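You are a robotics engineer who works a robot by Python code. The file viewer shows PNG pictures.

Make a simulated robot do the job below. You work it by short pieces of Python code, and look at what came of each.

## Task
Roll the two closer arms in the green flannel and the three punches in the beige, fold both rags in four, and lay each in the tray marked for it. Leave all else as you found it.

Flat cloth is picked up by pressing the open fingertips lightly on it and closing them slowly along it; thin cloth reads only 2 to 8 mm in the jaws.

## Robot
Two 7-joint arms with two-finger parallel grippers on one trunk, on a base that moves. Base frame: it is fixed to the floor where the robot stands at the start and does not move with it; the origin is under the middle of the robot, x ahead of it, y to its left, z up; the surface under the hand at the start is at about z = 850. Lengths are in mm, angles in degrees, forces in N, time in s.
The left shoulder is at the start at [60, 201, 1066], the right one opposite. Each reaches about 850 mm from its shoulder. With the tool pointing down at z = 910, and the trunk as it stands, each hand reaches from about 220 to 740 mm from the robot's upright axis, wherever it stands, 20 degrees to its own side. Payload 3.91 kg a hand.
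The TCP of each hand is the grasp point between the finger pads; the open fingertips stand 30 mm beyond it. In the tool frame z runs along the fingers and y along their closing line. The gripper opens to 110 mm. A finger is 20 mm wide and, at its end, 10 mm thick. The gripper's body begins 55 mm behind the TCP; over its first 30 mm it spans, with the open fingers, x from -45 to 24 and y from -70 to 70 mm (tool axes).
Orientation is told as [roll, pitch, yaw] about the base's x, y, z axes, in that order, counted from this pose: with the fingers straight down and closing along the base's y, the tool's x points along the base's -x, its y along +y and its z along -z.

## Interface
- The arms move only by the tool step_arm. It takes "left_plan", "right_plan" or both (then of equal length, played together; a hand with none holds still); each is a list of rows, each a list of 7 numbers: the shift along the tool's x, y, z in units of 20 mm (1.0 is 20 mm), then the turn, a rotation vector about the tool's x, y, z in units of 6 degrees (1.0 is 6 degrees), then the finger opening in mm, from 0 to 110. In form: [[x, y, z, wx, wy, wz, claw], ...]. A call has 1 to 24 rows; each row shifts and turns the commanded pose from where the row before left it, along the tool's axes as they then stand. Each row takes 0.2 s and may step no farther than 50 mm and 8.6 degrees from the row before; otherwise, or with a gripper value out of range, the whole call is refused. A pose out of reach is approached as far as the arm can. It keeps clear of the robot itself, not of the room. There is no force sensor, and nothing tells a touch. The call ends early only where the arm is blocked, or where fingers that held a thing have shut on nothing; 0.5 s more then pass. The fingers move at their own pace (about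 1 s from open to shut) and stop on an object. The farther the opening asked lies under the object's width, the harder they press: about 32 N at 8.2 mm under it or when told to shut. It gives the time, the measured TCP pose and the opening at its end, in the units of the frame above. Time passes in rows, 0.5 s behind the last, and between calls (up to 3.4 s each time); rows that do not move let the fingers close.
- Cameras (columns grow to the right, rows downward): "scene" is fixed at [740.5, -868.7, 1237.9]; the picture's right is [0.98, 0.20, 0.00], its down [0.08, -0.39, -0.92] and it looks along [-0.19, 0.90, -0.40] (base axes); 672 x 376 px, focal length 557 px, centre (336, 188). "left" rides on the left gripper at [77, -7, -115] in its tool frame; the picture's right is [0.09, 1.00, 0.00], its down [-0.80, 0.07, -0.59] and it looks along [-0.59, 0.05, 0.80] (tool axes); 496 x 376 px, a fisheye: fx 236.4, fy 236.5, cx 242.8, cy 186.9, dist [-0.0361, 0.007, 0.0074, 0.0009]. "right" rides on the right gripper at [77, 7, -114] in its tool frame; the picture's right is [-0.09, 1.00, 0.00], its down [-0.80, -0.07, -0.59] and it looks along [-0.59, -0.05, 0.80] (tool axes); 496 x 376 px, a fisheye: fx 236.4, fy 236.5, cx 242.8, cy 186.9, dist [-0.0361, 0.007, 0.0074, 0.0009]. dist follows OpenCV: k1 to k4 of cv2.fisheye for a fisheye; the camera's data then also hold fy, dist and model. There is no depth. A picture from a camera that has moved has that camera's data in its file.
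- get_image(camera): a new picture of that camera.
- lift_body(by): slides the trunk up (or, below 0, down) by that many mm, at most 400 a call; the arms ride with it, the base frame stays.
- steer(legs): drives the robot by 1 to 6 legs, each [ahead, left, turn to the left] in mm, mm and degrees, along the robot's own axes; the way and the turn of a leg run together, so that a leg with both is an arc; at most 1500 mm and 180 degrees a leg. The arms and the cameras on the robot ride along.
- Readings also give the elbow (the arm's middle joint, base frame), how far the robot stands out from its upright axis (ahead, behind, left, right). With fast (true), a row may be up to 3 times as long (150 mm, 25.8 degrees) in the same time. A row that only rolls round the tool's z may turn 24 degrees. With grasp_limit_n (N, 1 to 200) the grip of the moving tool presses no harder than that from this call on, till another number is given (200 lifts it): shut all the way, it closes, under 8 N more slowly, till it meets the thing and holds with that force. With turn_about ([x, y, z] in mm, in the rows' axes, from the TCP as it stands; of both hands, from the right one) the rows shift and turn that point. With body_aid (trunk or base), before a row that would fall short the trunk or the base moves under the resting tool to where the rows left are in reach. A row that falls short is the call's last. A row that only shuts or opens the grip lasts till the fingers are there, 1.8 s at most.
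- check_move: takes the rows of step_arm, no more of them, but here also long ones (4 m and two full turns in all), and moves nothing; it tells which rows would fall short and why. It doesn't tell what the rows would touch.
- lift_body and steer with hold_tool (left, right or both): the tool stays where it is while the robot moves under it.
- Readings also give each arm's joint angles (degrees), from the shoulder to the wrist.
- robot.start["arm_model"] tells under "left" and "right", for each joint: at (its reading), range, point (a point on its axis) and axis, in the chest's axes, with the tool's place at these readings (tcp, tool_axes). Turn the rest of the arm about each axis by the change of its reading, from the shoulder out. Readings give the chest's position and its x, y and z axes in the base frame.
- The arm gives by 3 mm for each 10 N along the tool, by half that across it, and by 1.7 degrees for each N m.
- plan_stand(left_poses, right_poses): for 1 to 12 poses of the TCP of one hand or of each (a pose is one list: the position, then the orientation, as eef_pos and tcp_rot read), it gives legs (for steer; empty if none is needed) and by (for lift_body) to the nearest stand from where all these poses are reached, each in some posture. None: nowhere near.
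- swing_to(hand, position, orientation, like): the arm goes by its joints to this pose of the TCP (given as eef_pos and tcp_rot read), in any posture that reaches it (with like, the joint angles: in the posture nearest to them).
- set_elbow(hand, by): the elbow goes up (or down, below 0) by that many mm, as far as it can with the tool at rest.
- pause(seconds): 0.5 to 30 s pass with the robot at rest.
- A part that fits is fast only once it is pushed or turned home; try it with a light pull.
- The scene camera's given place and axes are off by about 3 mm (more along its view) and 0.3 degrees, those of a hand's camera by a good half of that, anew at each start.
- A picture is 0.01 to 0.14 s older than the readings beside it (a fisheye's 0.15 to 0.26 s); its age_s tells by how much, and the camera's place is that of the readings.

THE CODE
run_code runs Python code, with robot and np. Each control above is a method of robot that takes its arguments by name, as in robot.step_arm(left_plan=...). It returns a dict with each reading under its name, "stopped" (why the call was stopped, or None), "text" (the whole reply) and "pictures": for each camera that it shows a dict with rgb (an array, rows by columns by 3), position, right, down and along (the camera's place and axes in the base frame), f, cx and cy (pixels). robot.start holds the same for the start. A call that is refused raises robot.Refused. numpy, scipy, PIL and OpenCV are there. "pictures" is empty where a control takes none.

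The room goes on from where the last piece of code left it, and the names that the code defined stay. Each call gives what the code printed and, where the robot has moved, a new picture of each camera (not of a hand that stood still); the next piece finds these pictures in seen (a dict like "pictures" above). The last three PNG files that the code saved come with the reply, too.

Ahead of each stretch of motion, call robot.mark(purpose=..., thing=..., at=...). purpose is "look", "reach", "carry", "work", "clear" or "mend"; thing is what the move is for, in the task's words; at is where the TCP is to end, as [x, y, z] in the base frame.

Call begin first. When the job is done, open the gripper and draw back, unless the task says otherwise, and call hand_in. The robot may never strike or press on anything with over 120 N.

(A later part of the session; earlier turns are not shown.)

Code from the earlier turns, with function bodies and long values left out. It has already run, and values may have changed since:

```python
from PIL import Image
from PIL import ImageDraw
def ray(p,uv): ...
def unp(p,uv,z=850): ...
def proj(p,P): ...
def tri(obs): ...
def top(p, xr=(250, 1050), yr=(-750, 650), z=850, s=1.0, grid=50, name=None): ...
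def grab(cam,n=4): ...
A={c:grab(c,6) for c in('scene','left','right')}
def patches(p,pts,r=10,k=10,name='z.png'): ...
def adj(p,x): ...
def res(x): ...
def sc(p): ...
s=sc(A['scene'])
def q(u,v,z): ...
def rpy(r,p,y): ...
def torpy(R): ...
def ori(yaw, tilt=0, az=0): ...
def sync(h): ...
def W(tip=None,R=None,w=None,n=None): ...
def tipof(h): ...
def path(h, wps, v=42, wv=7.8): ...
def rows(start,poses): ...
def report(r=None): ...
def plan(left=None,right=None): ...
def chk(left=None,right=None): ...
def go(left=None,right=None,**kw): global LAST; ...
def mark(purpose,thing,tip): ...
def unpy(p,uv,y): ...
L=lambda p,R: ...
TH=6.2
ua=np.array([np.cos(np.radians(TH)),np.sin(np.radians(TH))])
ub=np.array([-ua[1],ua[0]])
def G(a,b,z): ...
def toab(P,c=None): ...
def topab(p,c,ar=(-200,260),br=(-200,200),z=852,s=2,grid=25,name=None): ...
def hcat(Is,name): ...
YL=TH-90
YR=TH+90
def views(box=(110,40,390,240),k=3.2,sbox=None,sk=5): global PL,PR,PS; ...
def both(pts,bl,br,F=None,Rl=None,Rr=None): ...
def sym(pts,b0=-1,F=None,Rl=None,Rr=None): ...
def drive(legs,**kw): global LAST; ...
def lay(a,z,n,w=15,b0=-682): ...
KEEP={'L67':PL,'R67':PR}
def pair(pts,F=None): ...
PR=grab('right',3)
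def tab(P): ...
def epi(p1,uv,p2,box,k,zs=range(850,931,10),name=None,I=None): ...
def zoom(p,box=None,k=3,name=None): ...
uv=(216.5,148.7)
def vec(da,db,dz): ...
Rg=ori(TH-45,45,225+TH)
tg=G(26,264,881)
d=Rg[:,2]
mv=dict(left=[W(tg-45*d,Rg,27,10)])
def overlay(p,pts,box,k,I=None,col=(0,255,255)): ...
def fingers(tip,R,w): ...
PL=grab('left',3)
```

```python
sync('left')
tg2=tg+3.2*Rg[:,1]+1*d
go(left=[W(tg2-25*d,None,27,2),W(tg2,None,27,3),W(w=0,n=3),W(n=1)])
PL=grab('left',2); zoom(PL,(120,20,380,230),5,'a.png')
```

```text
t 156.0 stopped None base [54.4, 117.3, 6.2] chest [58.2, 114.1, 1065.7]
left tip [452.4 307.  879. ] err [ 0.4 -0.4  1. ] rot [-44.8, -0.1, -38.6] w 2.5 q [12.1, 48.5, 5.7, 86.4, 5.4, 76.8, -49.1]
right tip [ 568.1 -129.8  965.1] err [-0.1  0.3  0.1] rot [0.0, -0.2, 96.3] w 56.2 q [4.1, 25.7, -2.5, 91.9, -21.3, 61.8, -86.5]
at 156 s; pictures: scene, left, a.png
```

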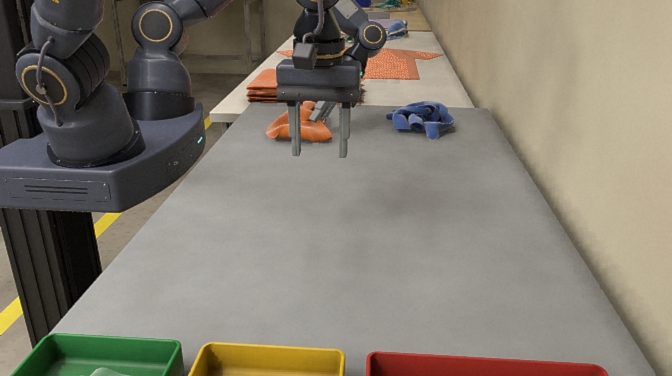

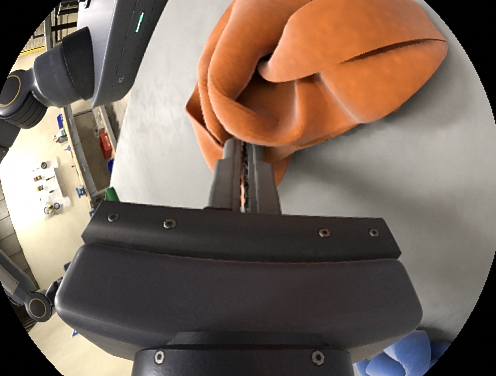

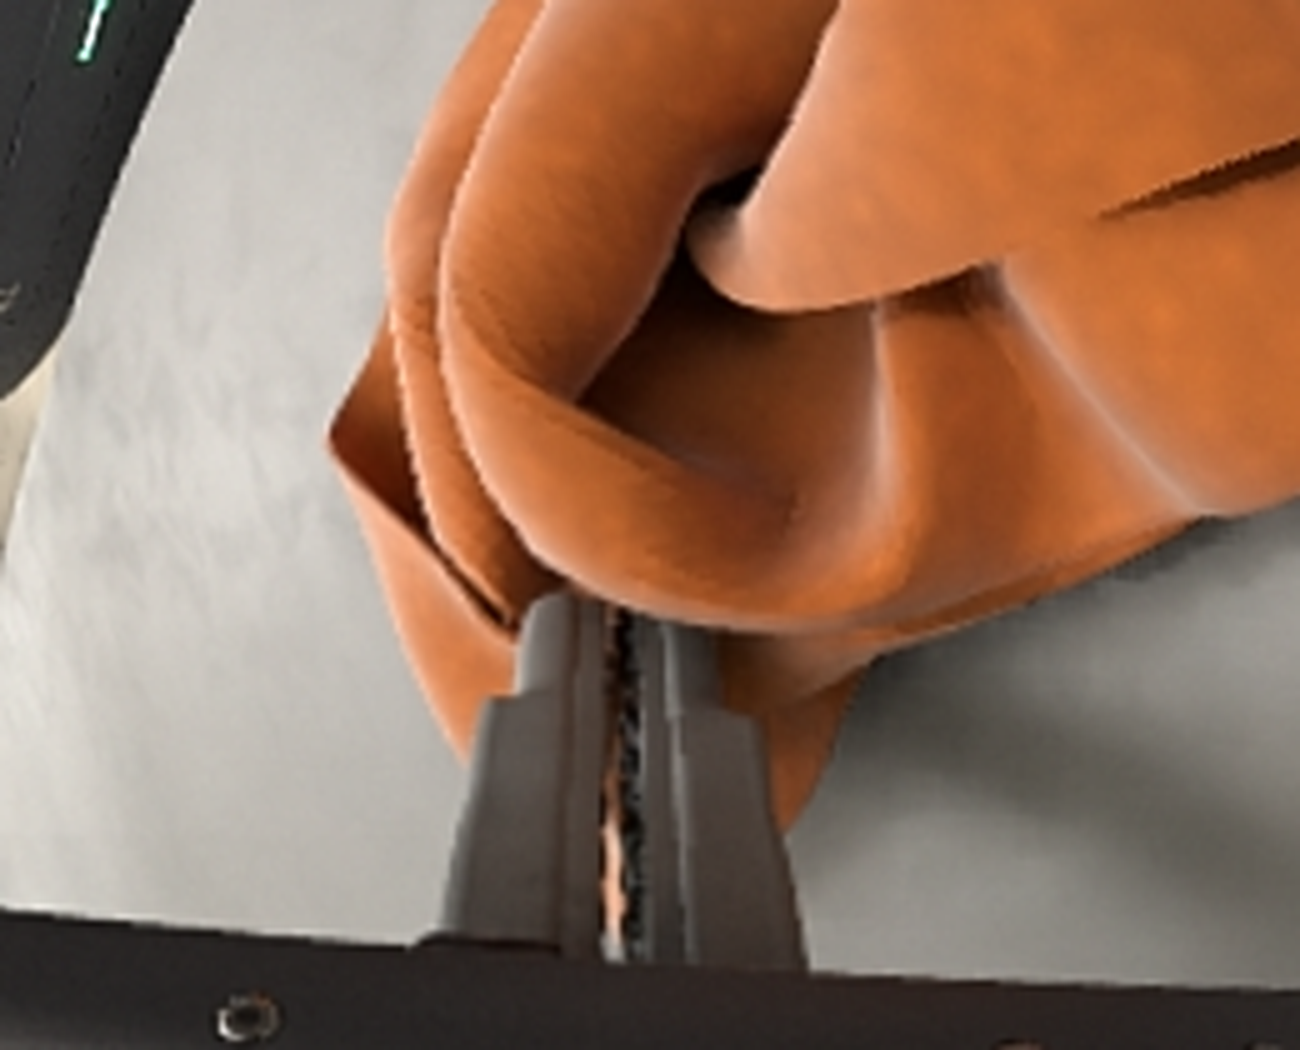

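```python
sync('right')
mv=dict(left=[W(G(42,268,930),ori(TH-52,36,225+TH),0,4),W(G(85,200,1130),ori(YL),0,9),W(G(95,180,1250),None,0,5)],
        right=[W(G(55,-50,1090),ori(YR,60,90+TH),40,14)])
r=chk(**mv)
if 'every row' in r['text']:
    mark('work','orange rag',G(95,180,1250))
    go(**mv)
    PL=grab('left',3);PR=grab('right',3);PS=sc(grab('scene',3))
    hcat([zoom(PS,(240,0,420,220),4.4),zoom(PR,(130,0,360,230),4.2)],'a.png'); zoom(PL,(130,40,360,230),5,'b.png')
```

```text
18 rows: every row is in reach
t 160.6 stopped None base [54.4, 117.3, 6.2] chest [57.9, 113.4, 1065.7]
left tip [ 529.   229.8 1250.4] err [ 0.3 -0.3  0.4] rot [-0.1, -0.2, -83.7] w 2.5 q [-26.9, 36.1, 14.8, 40.6, -26.4, 115.1, -59.1]
right tip [ 513.5   -2.6 1090.4] err [-0.2  0.3  0.4] rot [-0.1, -59.9, 96.2] w 40.1 q [25.7, 19.4, 12.8, 95.1, 35.1, 78.7, -114.4]
at 161 s; pictures: scene, right, left, a.png, b.png
```

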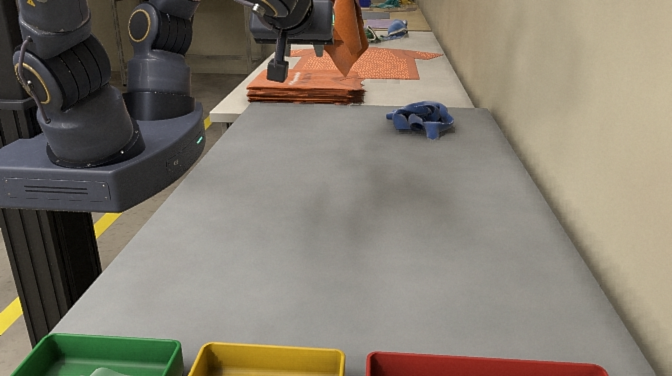

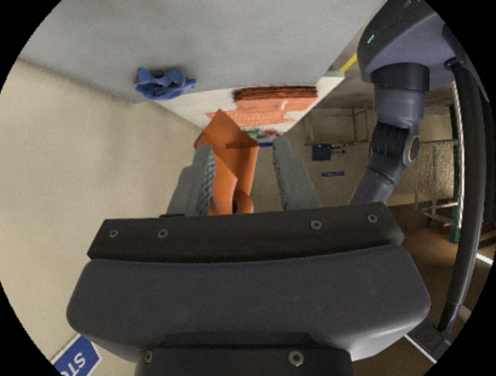

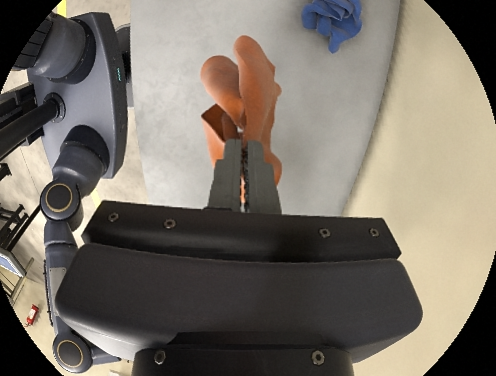

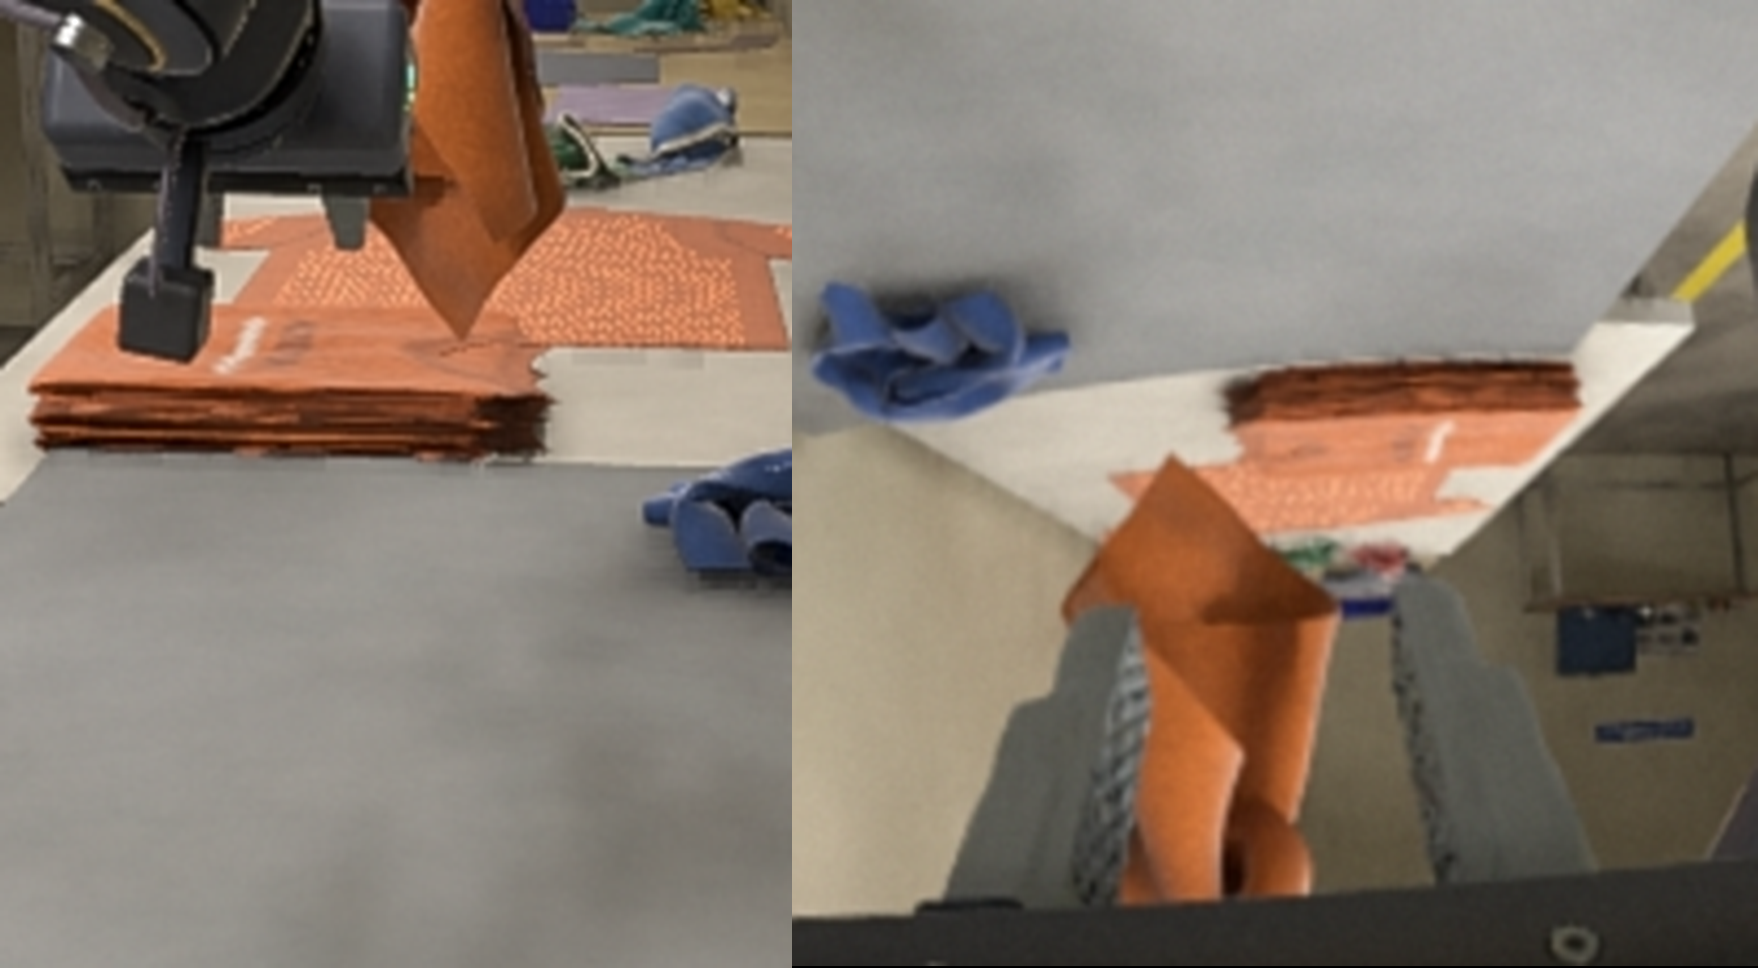

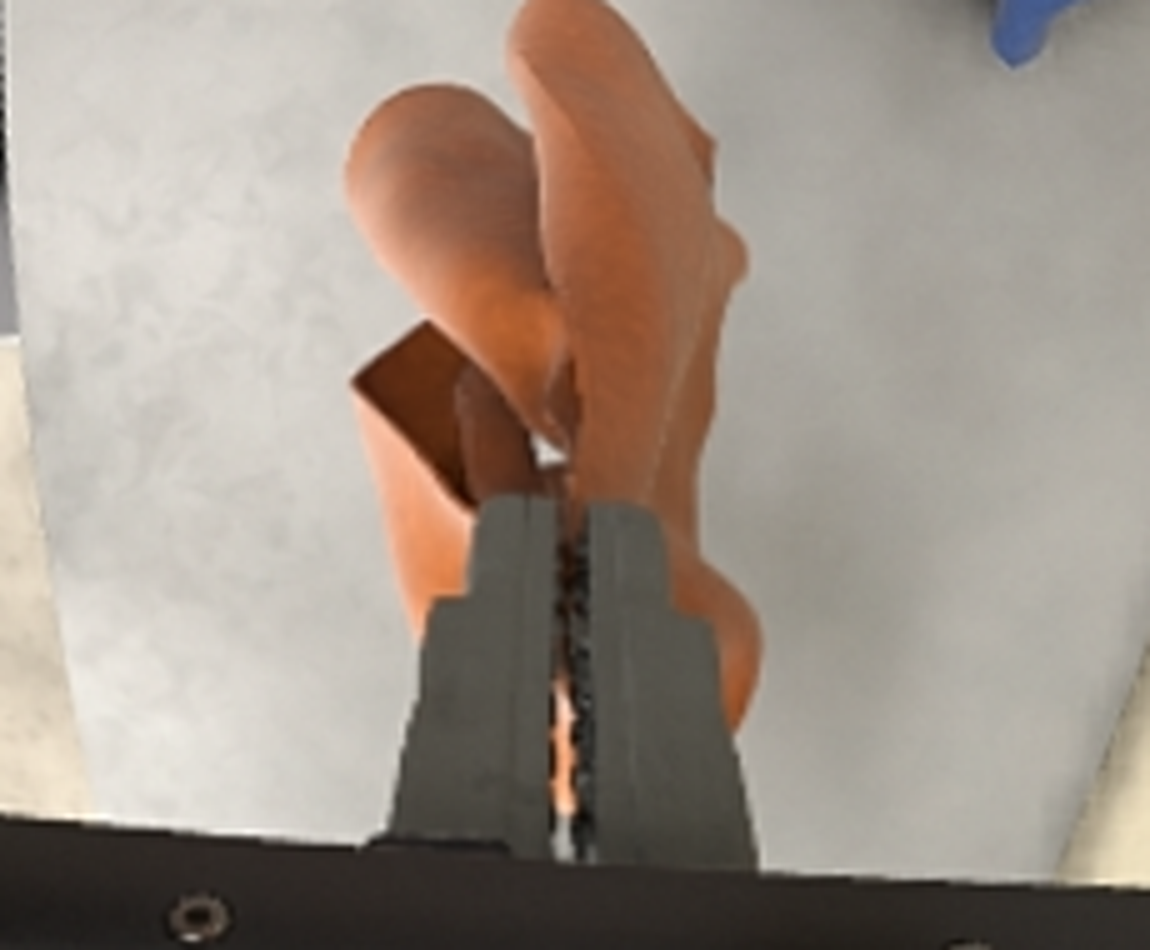

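```python
KEEP['h1']=(PL,PR,PS)
hcat([patches(PS,[(345,77)],r=15,k=14,name=None),patches(PR,[(220,107)],r=15,k=14,name=None)],'a.png')
for o in([(PS,(344.8,77.5)),(PR,(220,107))],[(PS,(368,46)),(PR,(194,145))]):
    X_,e=tri(o); print(tab(X_),e)
r=chk(left=[W(None,ori(TH),0,12)],right=[W(G(95,70,1020),ori(YR,90,90+TH),44,12),W(G(95,190,1020))])
```

```text
[100.5 208.7 993.9] [array([ 0.1, -0.5]), array([ 0. , -0.5])]
[ 147.3  183.3 1062.1] [array([-0. , -0.3]), array([-0.1, -0.3])]
16 rows: every row is in reach
at 162 s; pictures: scene, a.png
```

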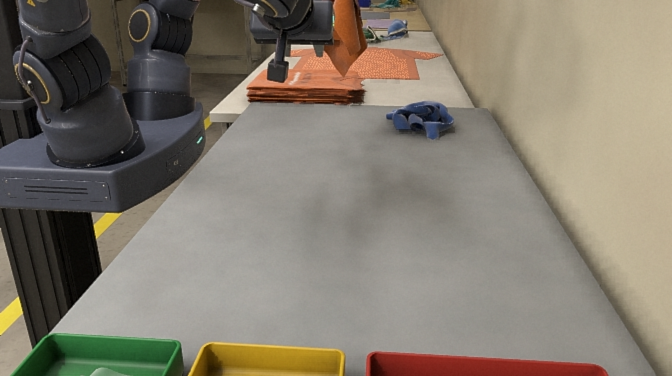

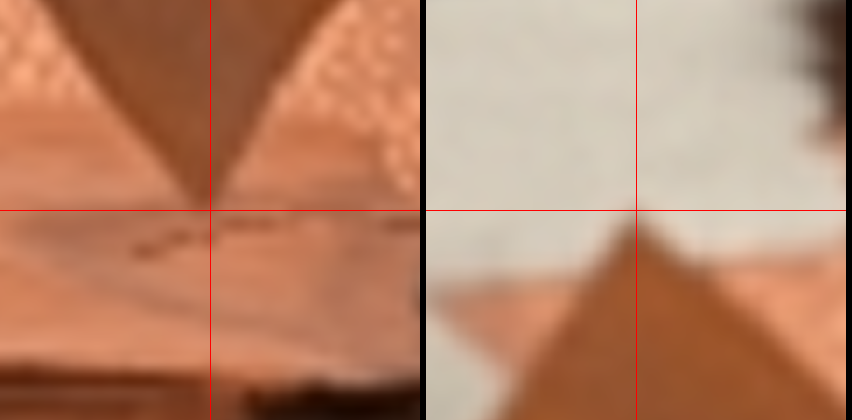

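```python
sync('right')
mark('reach','orange rag',G(68,90,1008))
go(left=[W(None,ori(TH),0,12)],right=[W(G(68,90,1008),ori(YR,90,90+TH),44,12)])
```

```text
t 164.5 stopped None base [54.4, 117.3, 6.2] chest [58.1, 113.5, 1065.7]
left tip [ 529.2  229.7 1251.3] err [ 0.5 -0.4  1.3] rot [-0.1, 0.0, 6.4] w 2.4 q [-33.3, 35.7, -0.9, 40.3, -17.8, 113.8, 26.9]
right tip [ 511.2  137.9 1007.5] err [-0.4  0.2 -0.5] rot [103.7, -90.0, -7.7] w 43.2 q [28.0, 48.5, 23.2, 103.9, 58.8, 65.2, -143.1]
at 164 s; pictures: scene, right, left
```

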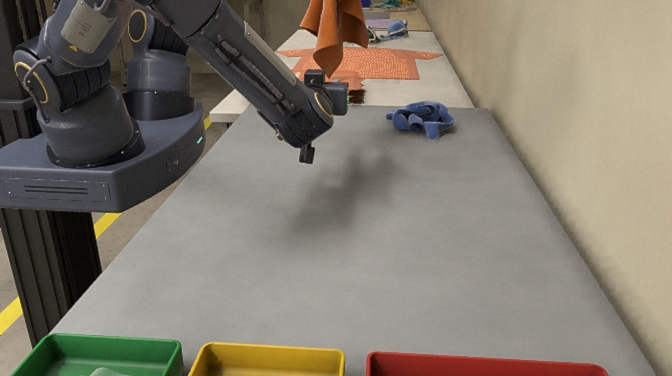

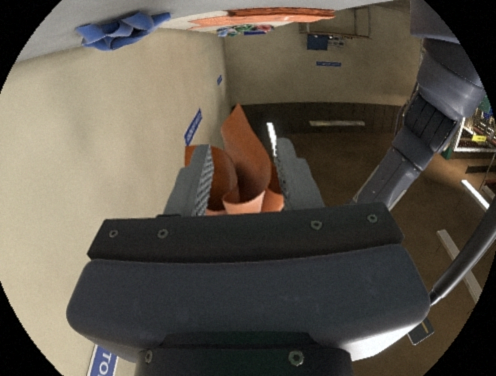

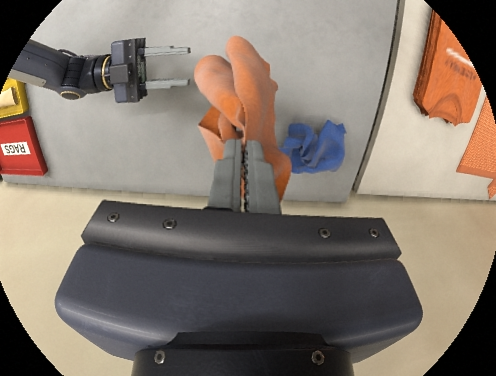

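```python
PL=grab('left',3);PR=grab('right',3);PS=sc(grab('scene',3))
hcat([zoom(PS,(240,0,420,220),4.4),zoom(PR,(130,0,360,230),4.2)],'a.png'); zoom(PL,(130,40,360,230),5,'b.png')
```

```text
at 166 s; pictures: a.png, b.png
```

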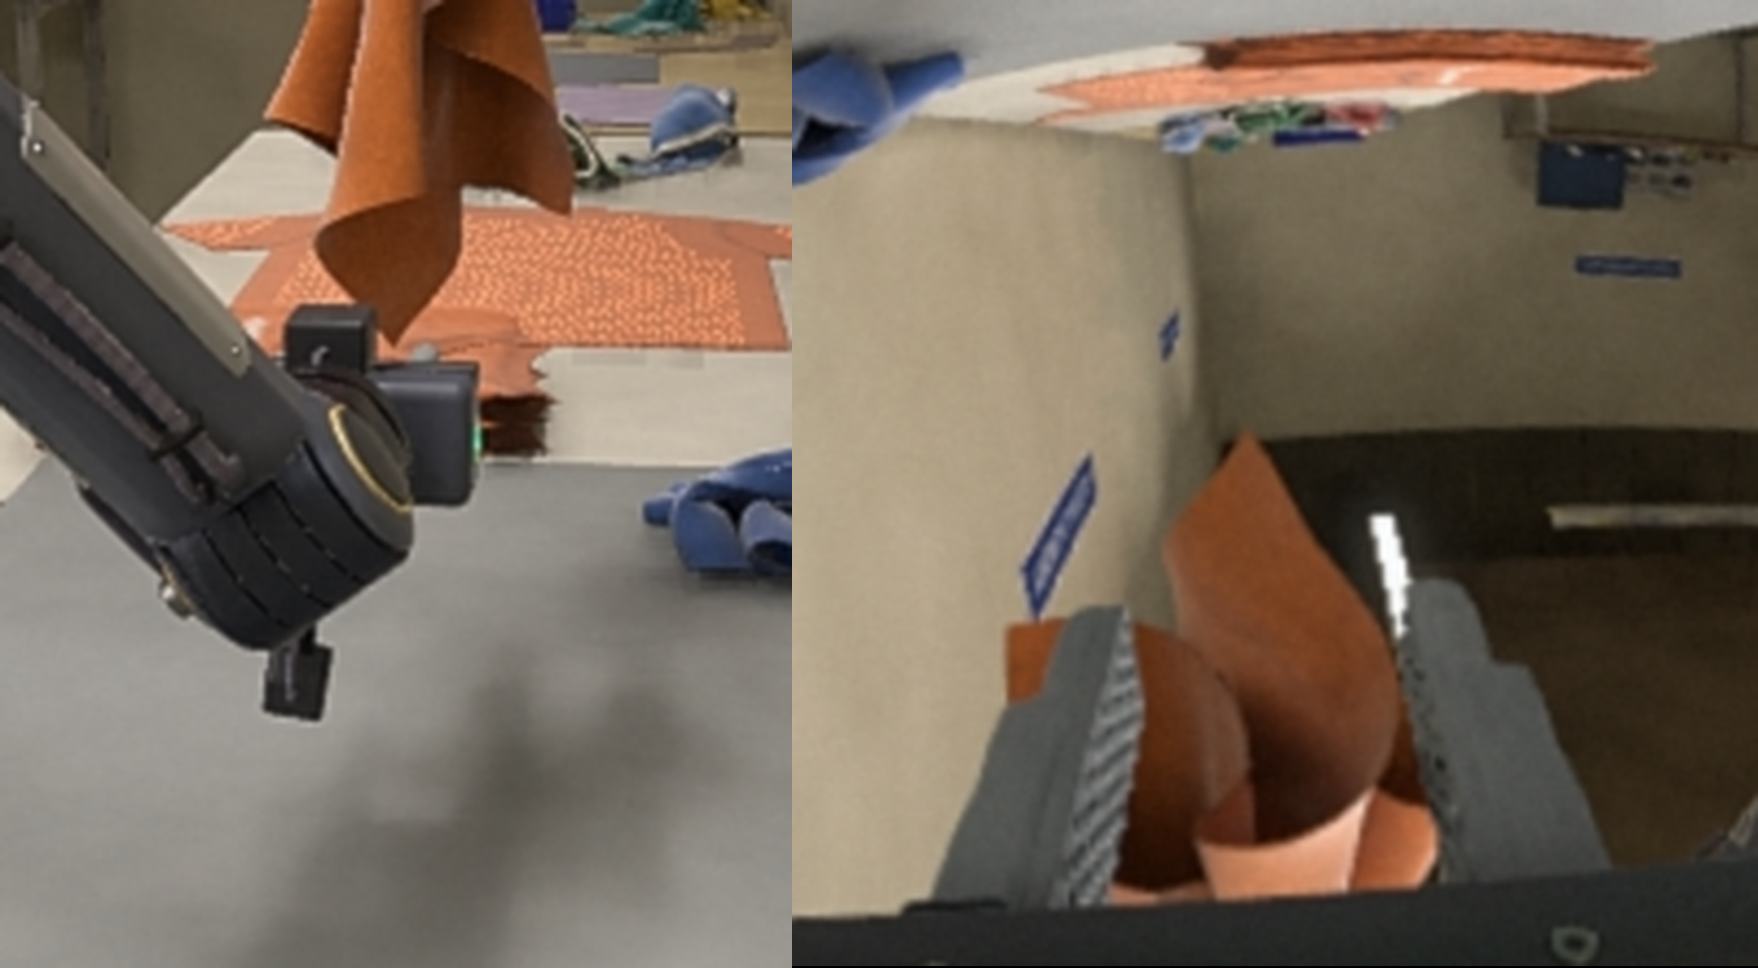

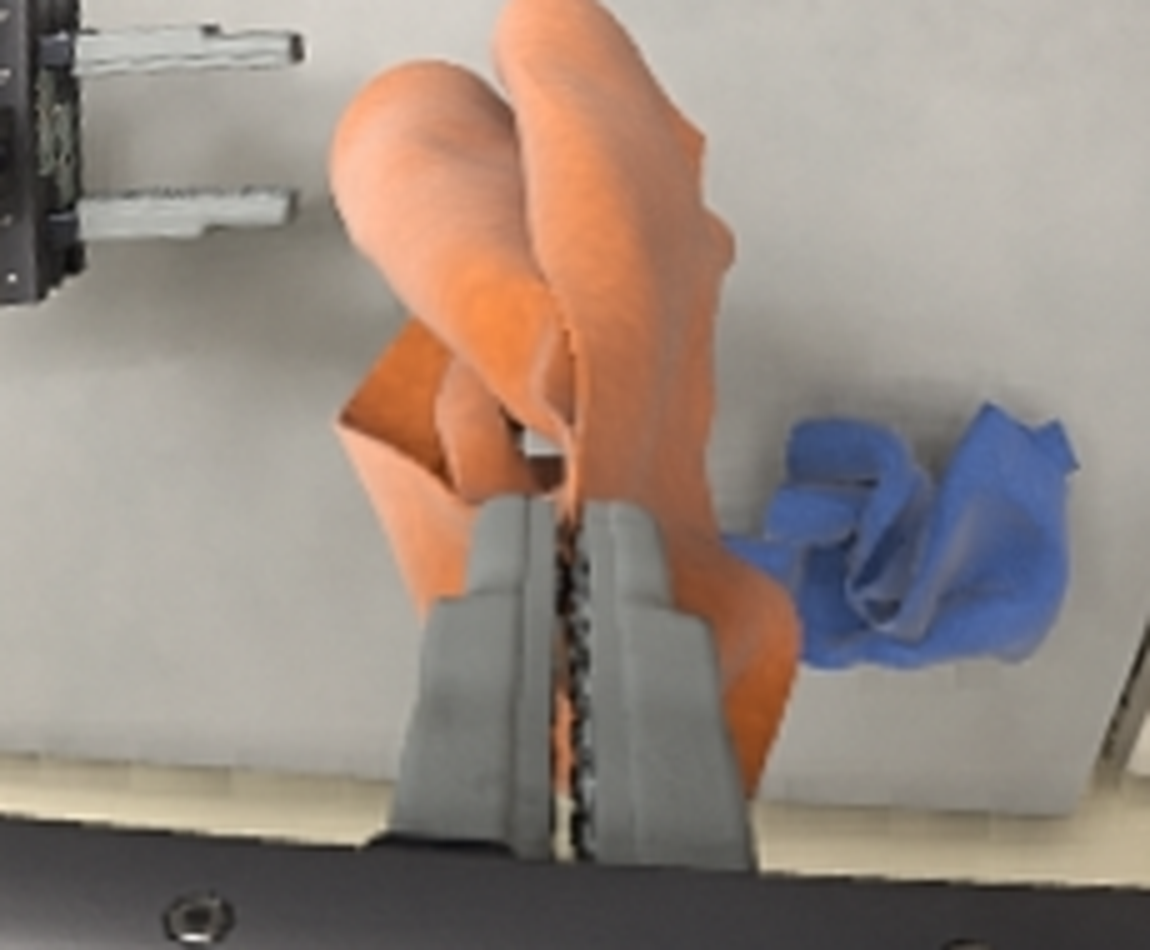

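```python
def zp(box,k,x,y,x0=0): return (box[0]+(x-x0+.5)/k-.5, box[1]+(y+.5)/k-.5)
bS=(240,0,420,220);bR=(130,0,360,230)
for nm,a_,b_ in[('tip',(392,346),(1248,427)),('far edge',(461,252),(1165,540)),('near edge',(316,242),(1398,705)),('corner2',(570,214),(1006,624))]:
    X_,e=tri([(PS,zp(bS,4.4,*a_)),(PR,zp(bR,4.2,*b_,792))]); print(nm,tab(X_),e)
```

```text
tip [ 70.6 180.1 996.6] [array([0.3, 0.1]), array([0.6, 0.1])]
far edge [  99.1  207.8 1035.1] [array([ 0., -0.]), array([-0., -0.])]
near edge [  41.8  135.4 1051. ] [array([0.1, 0. ]), array([ 0.2, -0. ])]
corner2 [ 149.3  203.  1054. ] [array([0.1, 0.1]), array([0.1, 0. ])]
at 166 s; pictures: none, as the robot has not moved
```

```python
sync('right')
mark('reach','orange rag',G(71,194,1009))
go(right=[W(G(69,160,1008),None,44,3),W(G(71,194,1009),None,40,2),W(w=0,n=4),W(n=1)])
PL=grab('left',2);PR=grab('right',2);PS=sc(grab('scene',2))
hcat([zoom(PS,(240,0,420,220),4.4),zoom(PR,(130,0,360,230),4.2)],'a.png')
```

```text
t 173.2 stopped None base [54.4, 117.3, 6.2] chest [58.2, 113.7, 1066.1]
left tip [ 529.4  230.1 1251.1] err [0.7 0.  1.1] rot [-0.1, 0.0, 6.2] w 2.4 q [-33.3, 35.7, -0.9, 40.4, -17.8, 113.7, 26.7]
right tip [ 502.8  241.9 1008.9] err [-0.6  0.5 -0.1] rot [-163.8, -90.0, -99.6] w 2.2 q [17.5, 55.4, 27.9, 103.2, 67.9, 52.7, -147.7]
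at 173 s; pictures: scene, right, a.png
```

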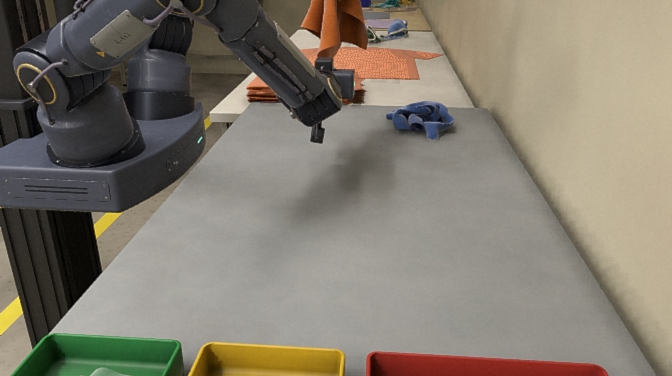

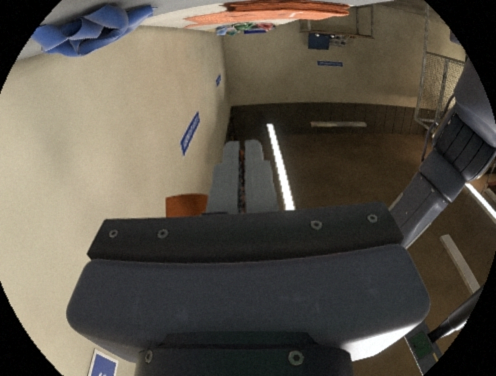

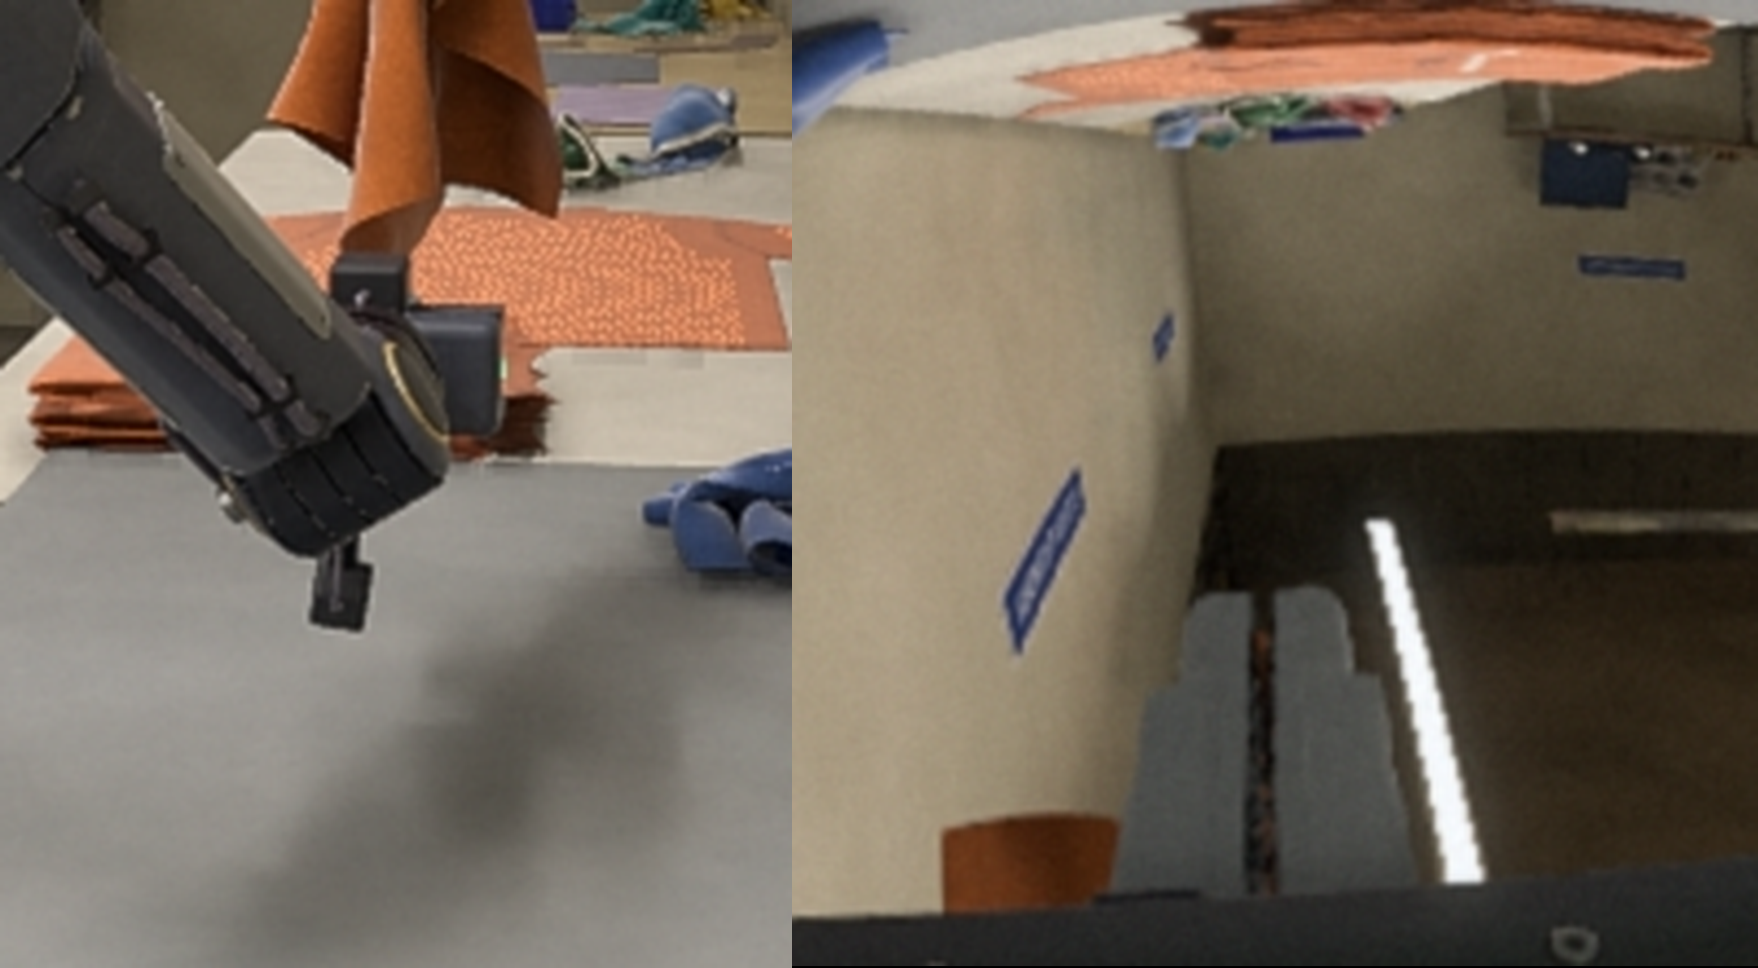

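```python
sync('left');sync('right')
mv=dict(left=[W(G(95,205,1240),ori(TH-35),0,6),W(G(95,250,1180),ori(YL),0,8)],
        right=[W(G(74,85,1065),ori(YR,52,90+TH),0,6),W(G(85,35,1180),ori(YR),0,8)])
r=chk(**mv)
if 'every row' in r['text']:
    mark('work','orange rag',G(85,35,1180))
    go(**mv)
    PL=grab('left',2);PR=grab('right',2);PS=sc(grab('scene',2))
    hcat([zoom(PL,(150,20,340,230),4),zoom(PR,(150,20,340,230),4)],'a.png'); zoom(PS,(240,0,420,220),4.4,'b.png')
```

```text
14 rows: every row is in reach
t 177.1 stopped None base [54.4, 117.3, 6.2] chest [57.9, 114.2, 1066.1]
left tip [ 520.9  300.  1180. ] err [-0.3  0.3  0. ] rot [0.1, -0.1, -83.6] w 2.5 q [-15.4, 25.8, 13.1, 64.5, -23.7, 99.1, -64.0]
right tip [ 533.7   83.8 1179.9] err [-0.7 -1.1 -0.1] rot [0.2, 0.0, 96.1] w 2.2 q [-28.6, 28.2, 1.6, 63.8, -18.1, 98.1, -60.8]
at 177 s; pictures: scene, right, left, a.png, b.png
```

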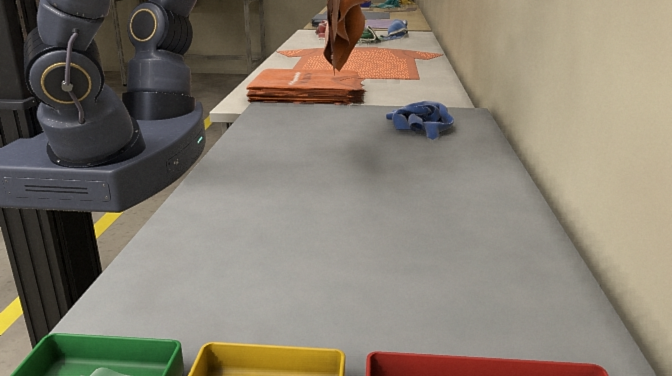

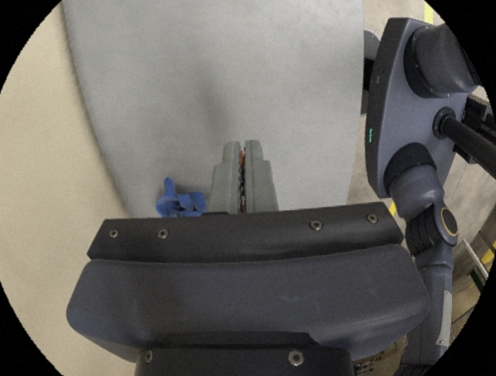

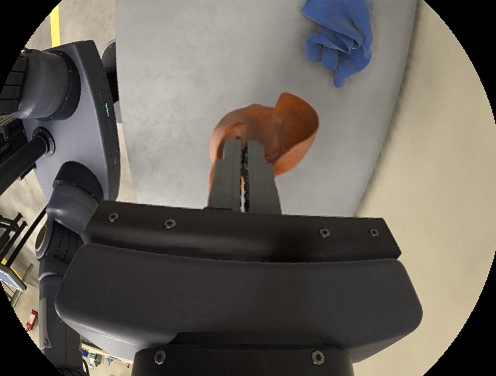

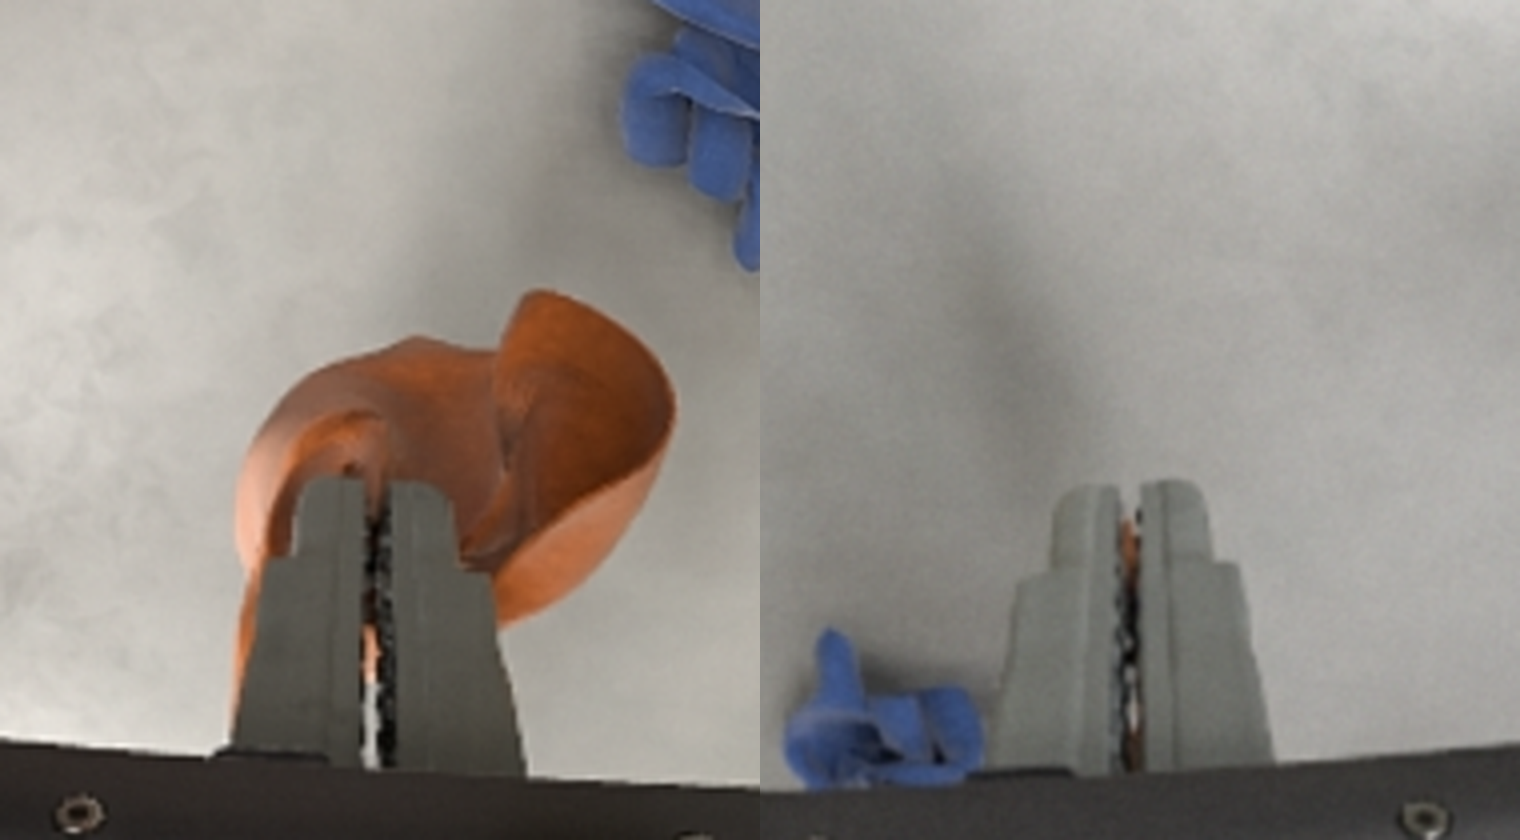

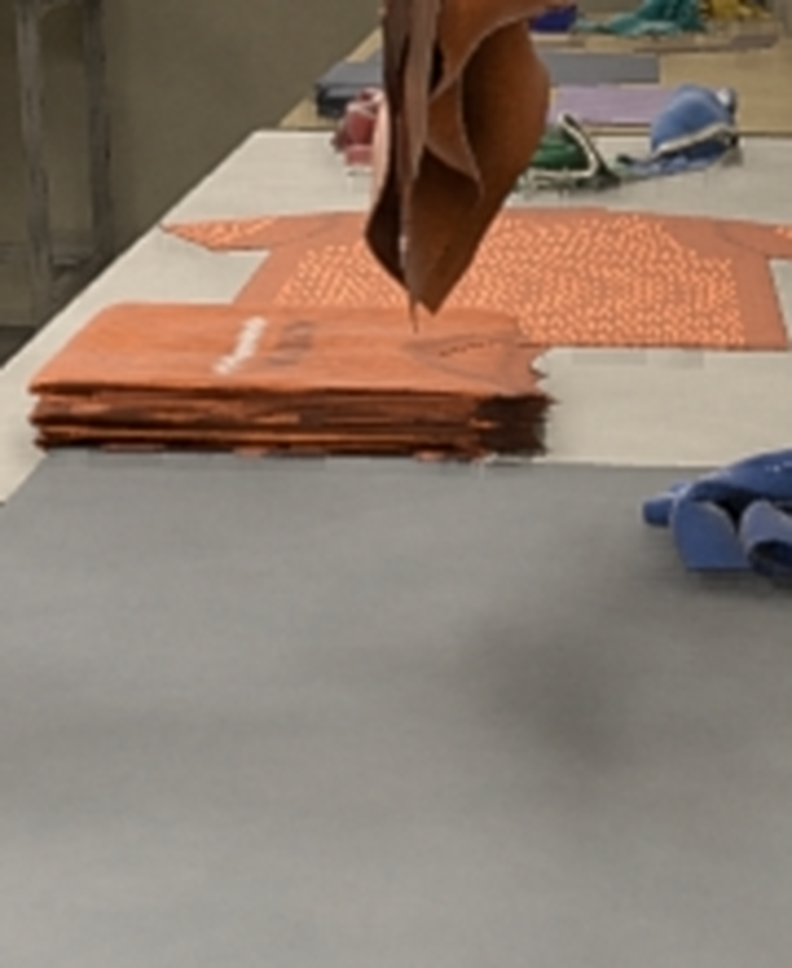

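```python
sync('left');sync('right')
mv=dict(left=[W(G(95,250,1180),None,44,3),W(G(95,290,1180),ori(YL,15,TH-90),44,3),W(G(95,290,1060),ori(YL,70,TH-90),44,8)],
        right=[W(G(85,38,1200),ori(YR,6,TH),0,3),W(G(95,70,1315),ori(YR,32,TH),0,8)])
r=chk(**mv)
if 'every row' in r['text']:
    mark('work','orange rag',G(95,70,1315))
    go(**mv)
```

```text
14 rows: every row is in reach
t 181.7 stopped None base [54.4, 117.3, 6.2] chest [57.6, 114.9, 1066.1]
left tip [ 516.6  341.5 1059.8] err [-0.2  2.  -0.2] rot [-0.4, -69.8, -83.5] w 44.1 q [33.2, 32.4, 18.5, 87.5, 38.0, 80.6, -119.1]
right tip [ 541.5  120.5 1315.7] err [ 0.9 -0.3  0.7] rot [-32.2, 0.0, 96.1] w 2.2 q [-43.4, 19.5, 3.1, 61.3, -37.0, 88.1, -52.1]
at 182 s; pictures: scene, right, left
```

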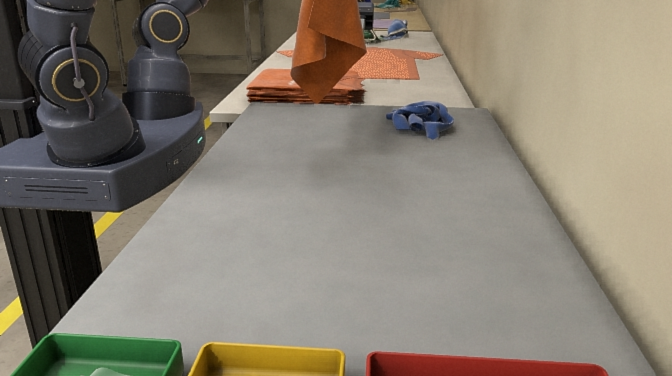

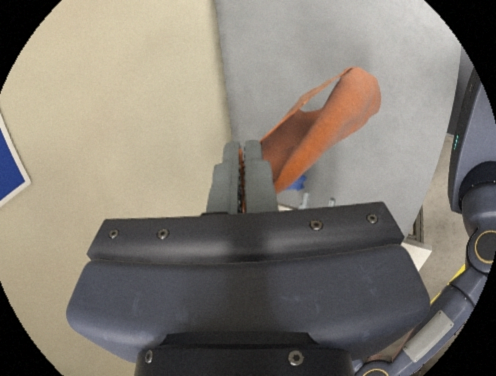

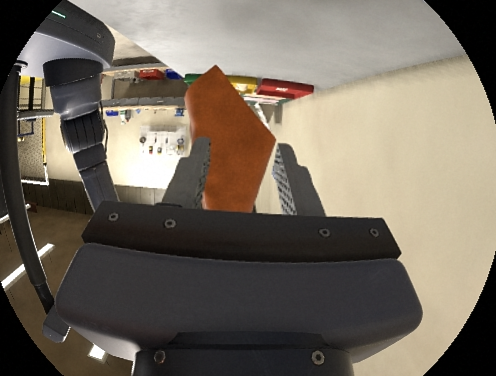

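```python
PL=grab('left',3);PR=grab('right',3);PS=sc(grab('scene',3))
bS=(250,0,430,220);bL=(130,0,360,230)
hcat([zoom(PS,bS,4.4),zoom(PL,bL,4.2)],'a.png'); zoom(PR,(130,0,440,230),4,'b.png')
```

```text
at 183 s; pictures: a.png, b.png
```

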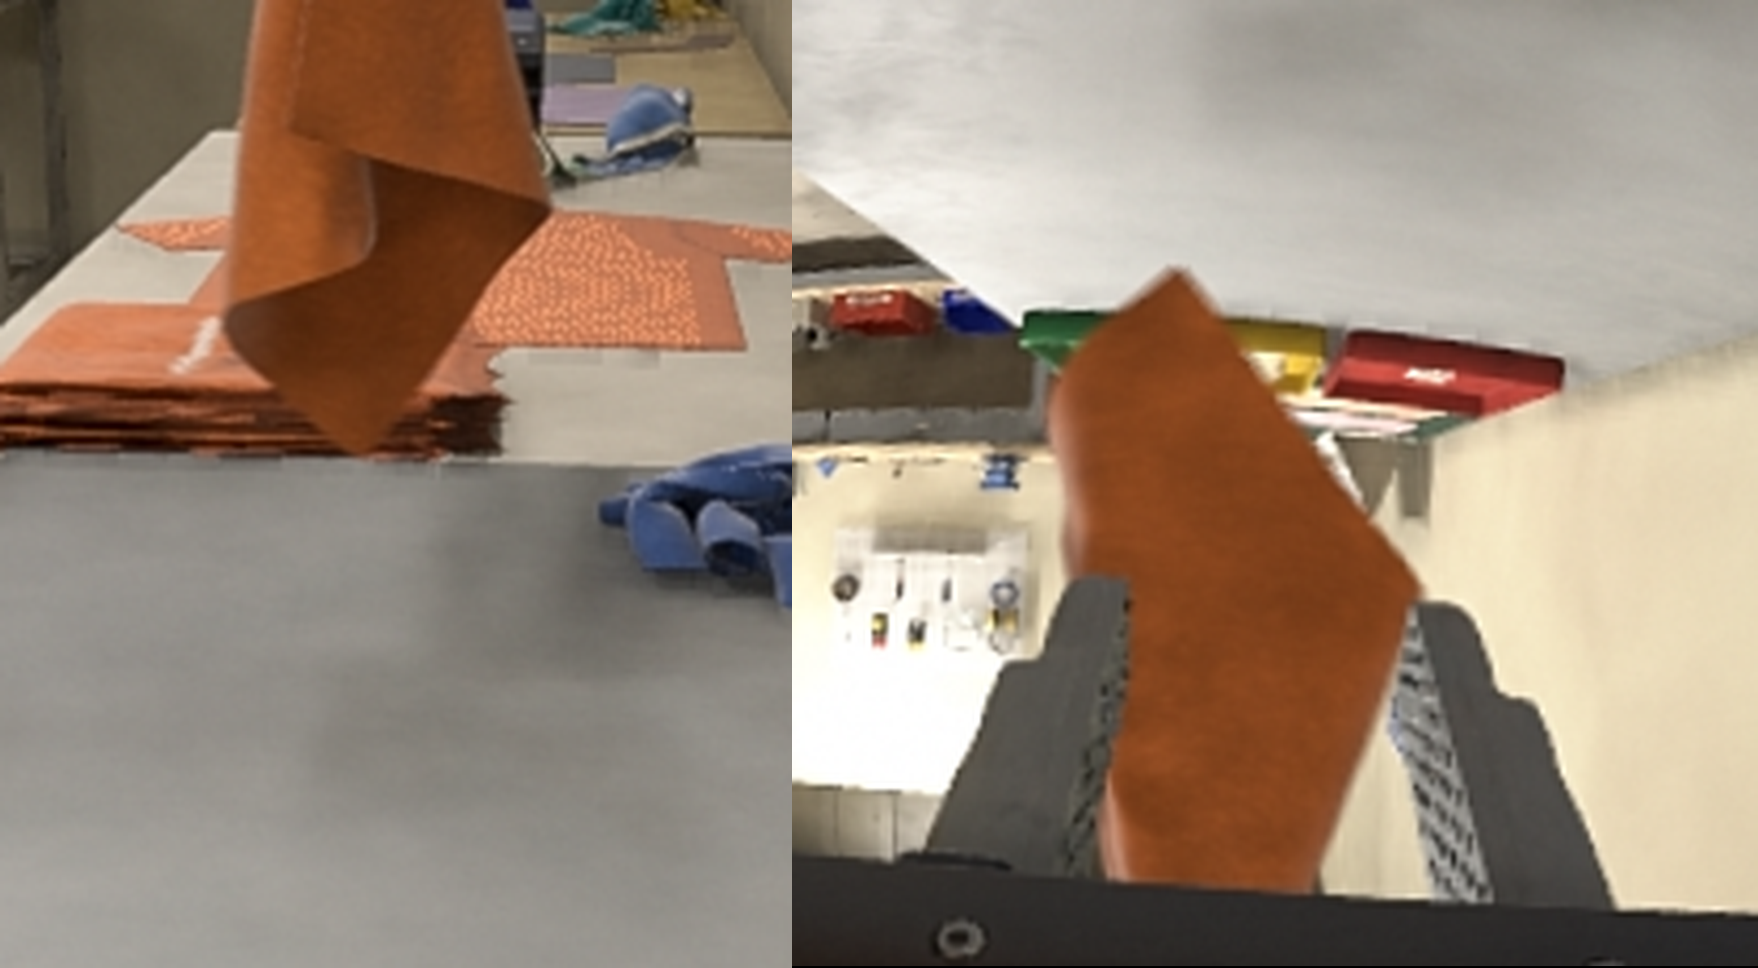

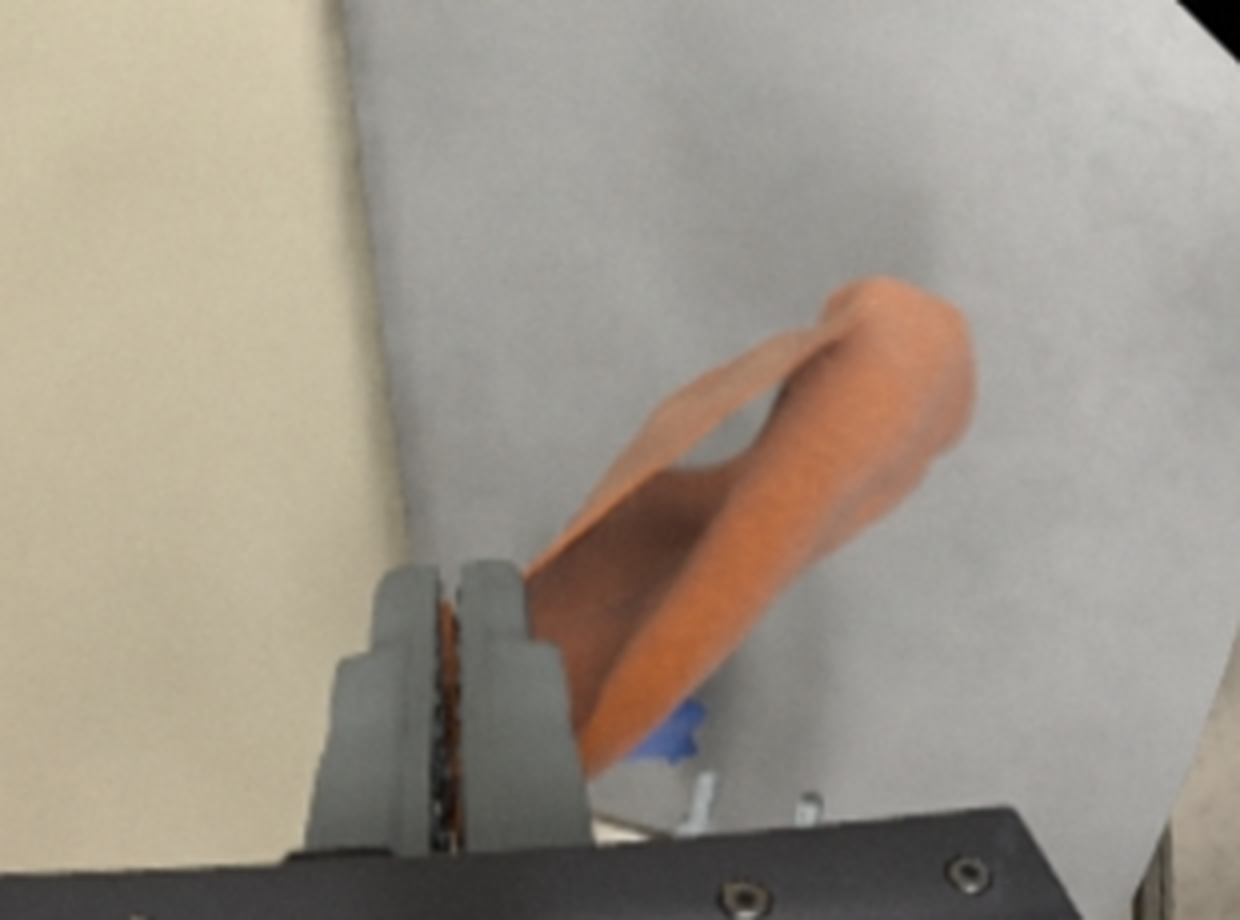

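```python
KEEP['h2']=(PL,PR,PS)
uvC=zp(bS,4.4,291,133)
def epib(p1,uv,p2,box,k,bs,I=None):
    I=I or zoom(p2,box,k); dr=ImageDraw.Draw(I); d_=ray(p1,uv)
    for b in bs:
        t=(b-toab(p1['position'])[1])/(d_[:2]@ub); P=p1['position']+t*d_
        u,v=proj(p2,P); x=(u-box[0]+.5)*k; y=(v-box[1]+.5)*k
        dr.ellipse([x-2,y-2,x+2,y+2],fill=(0,255,255)); dr.text((x+4,y-4),str(b),fill=(0,0,0))
    return I
I=epib(PS,uvC,PR,(240,40,400,210),6,range(0,130,10))
for xy in[(552,208),(370,240),(365,455),(222,320)]: I=epib(PS,zp(bS,4.4,*xy),PR,(240,40,400,210),6,range(20,150,20),I)
hcat([I,zoom(PS,(280,0,380,110),9)],'a.png')
for nm,a_,b_ in[('low',(365,455),(1178,266)),('far fold',(553,208),(1421,591)),('near',(222,320),(1050,400))]:
    X_,e=tri([(PS,zp(bS,4.4,*a_)),(PL,zp(bL,4.2,*b_,792))]); print(nm,tab(X_),e)
```

```text
low [ 72.5 144.  958.6] [array([-4.5, -1.7]), array([ 7.2, -1.8])]
far fold [ 161.    95.3 1068.5] [array([-1.7,  3.2]), array([1.6, 3.9])]
near [  22.3  138.4 1011.4] [array([2. , 2.4]), array([-3.1,  3.1])]
at 183 s; pictures: a.png
```

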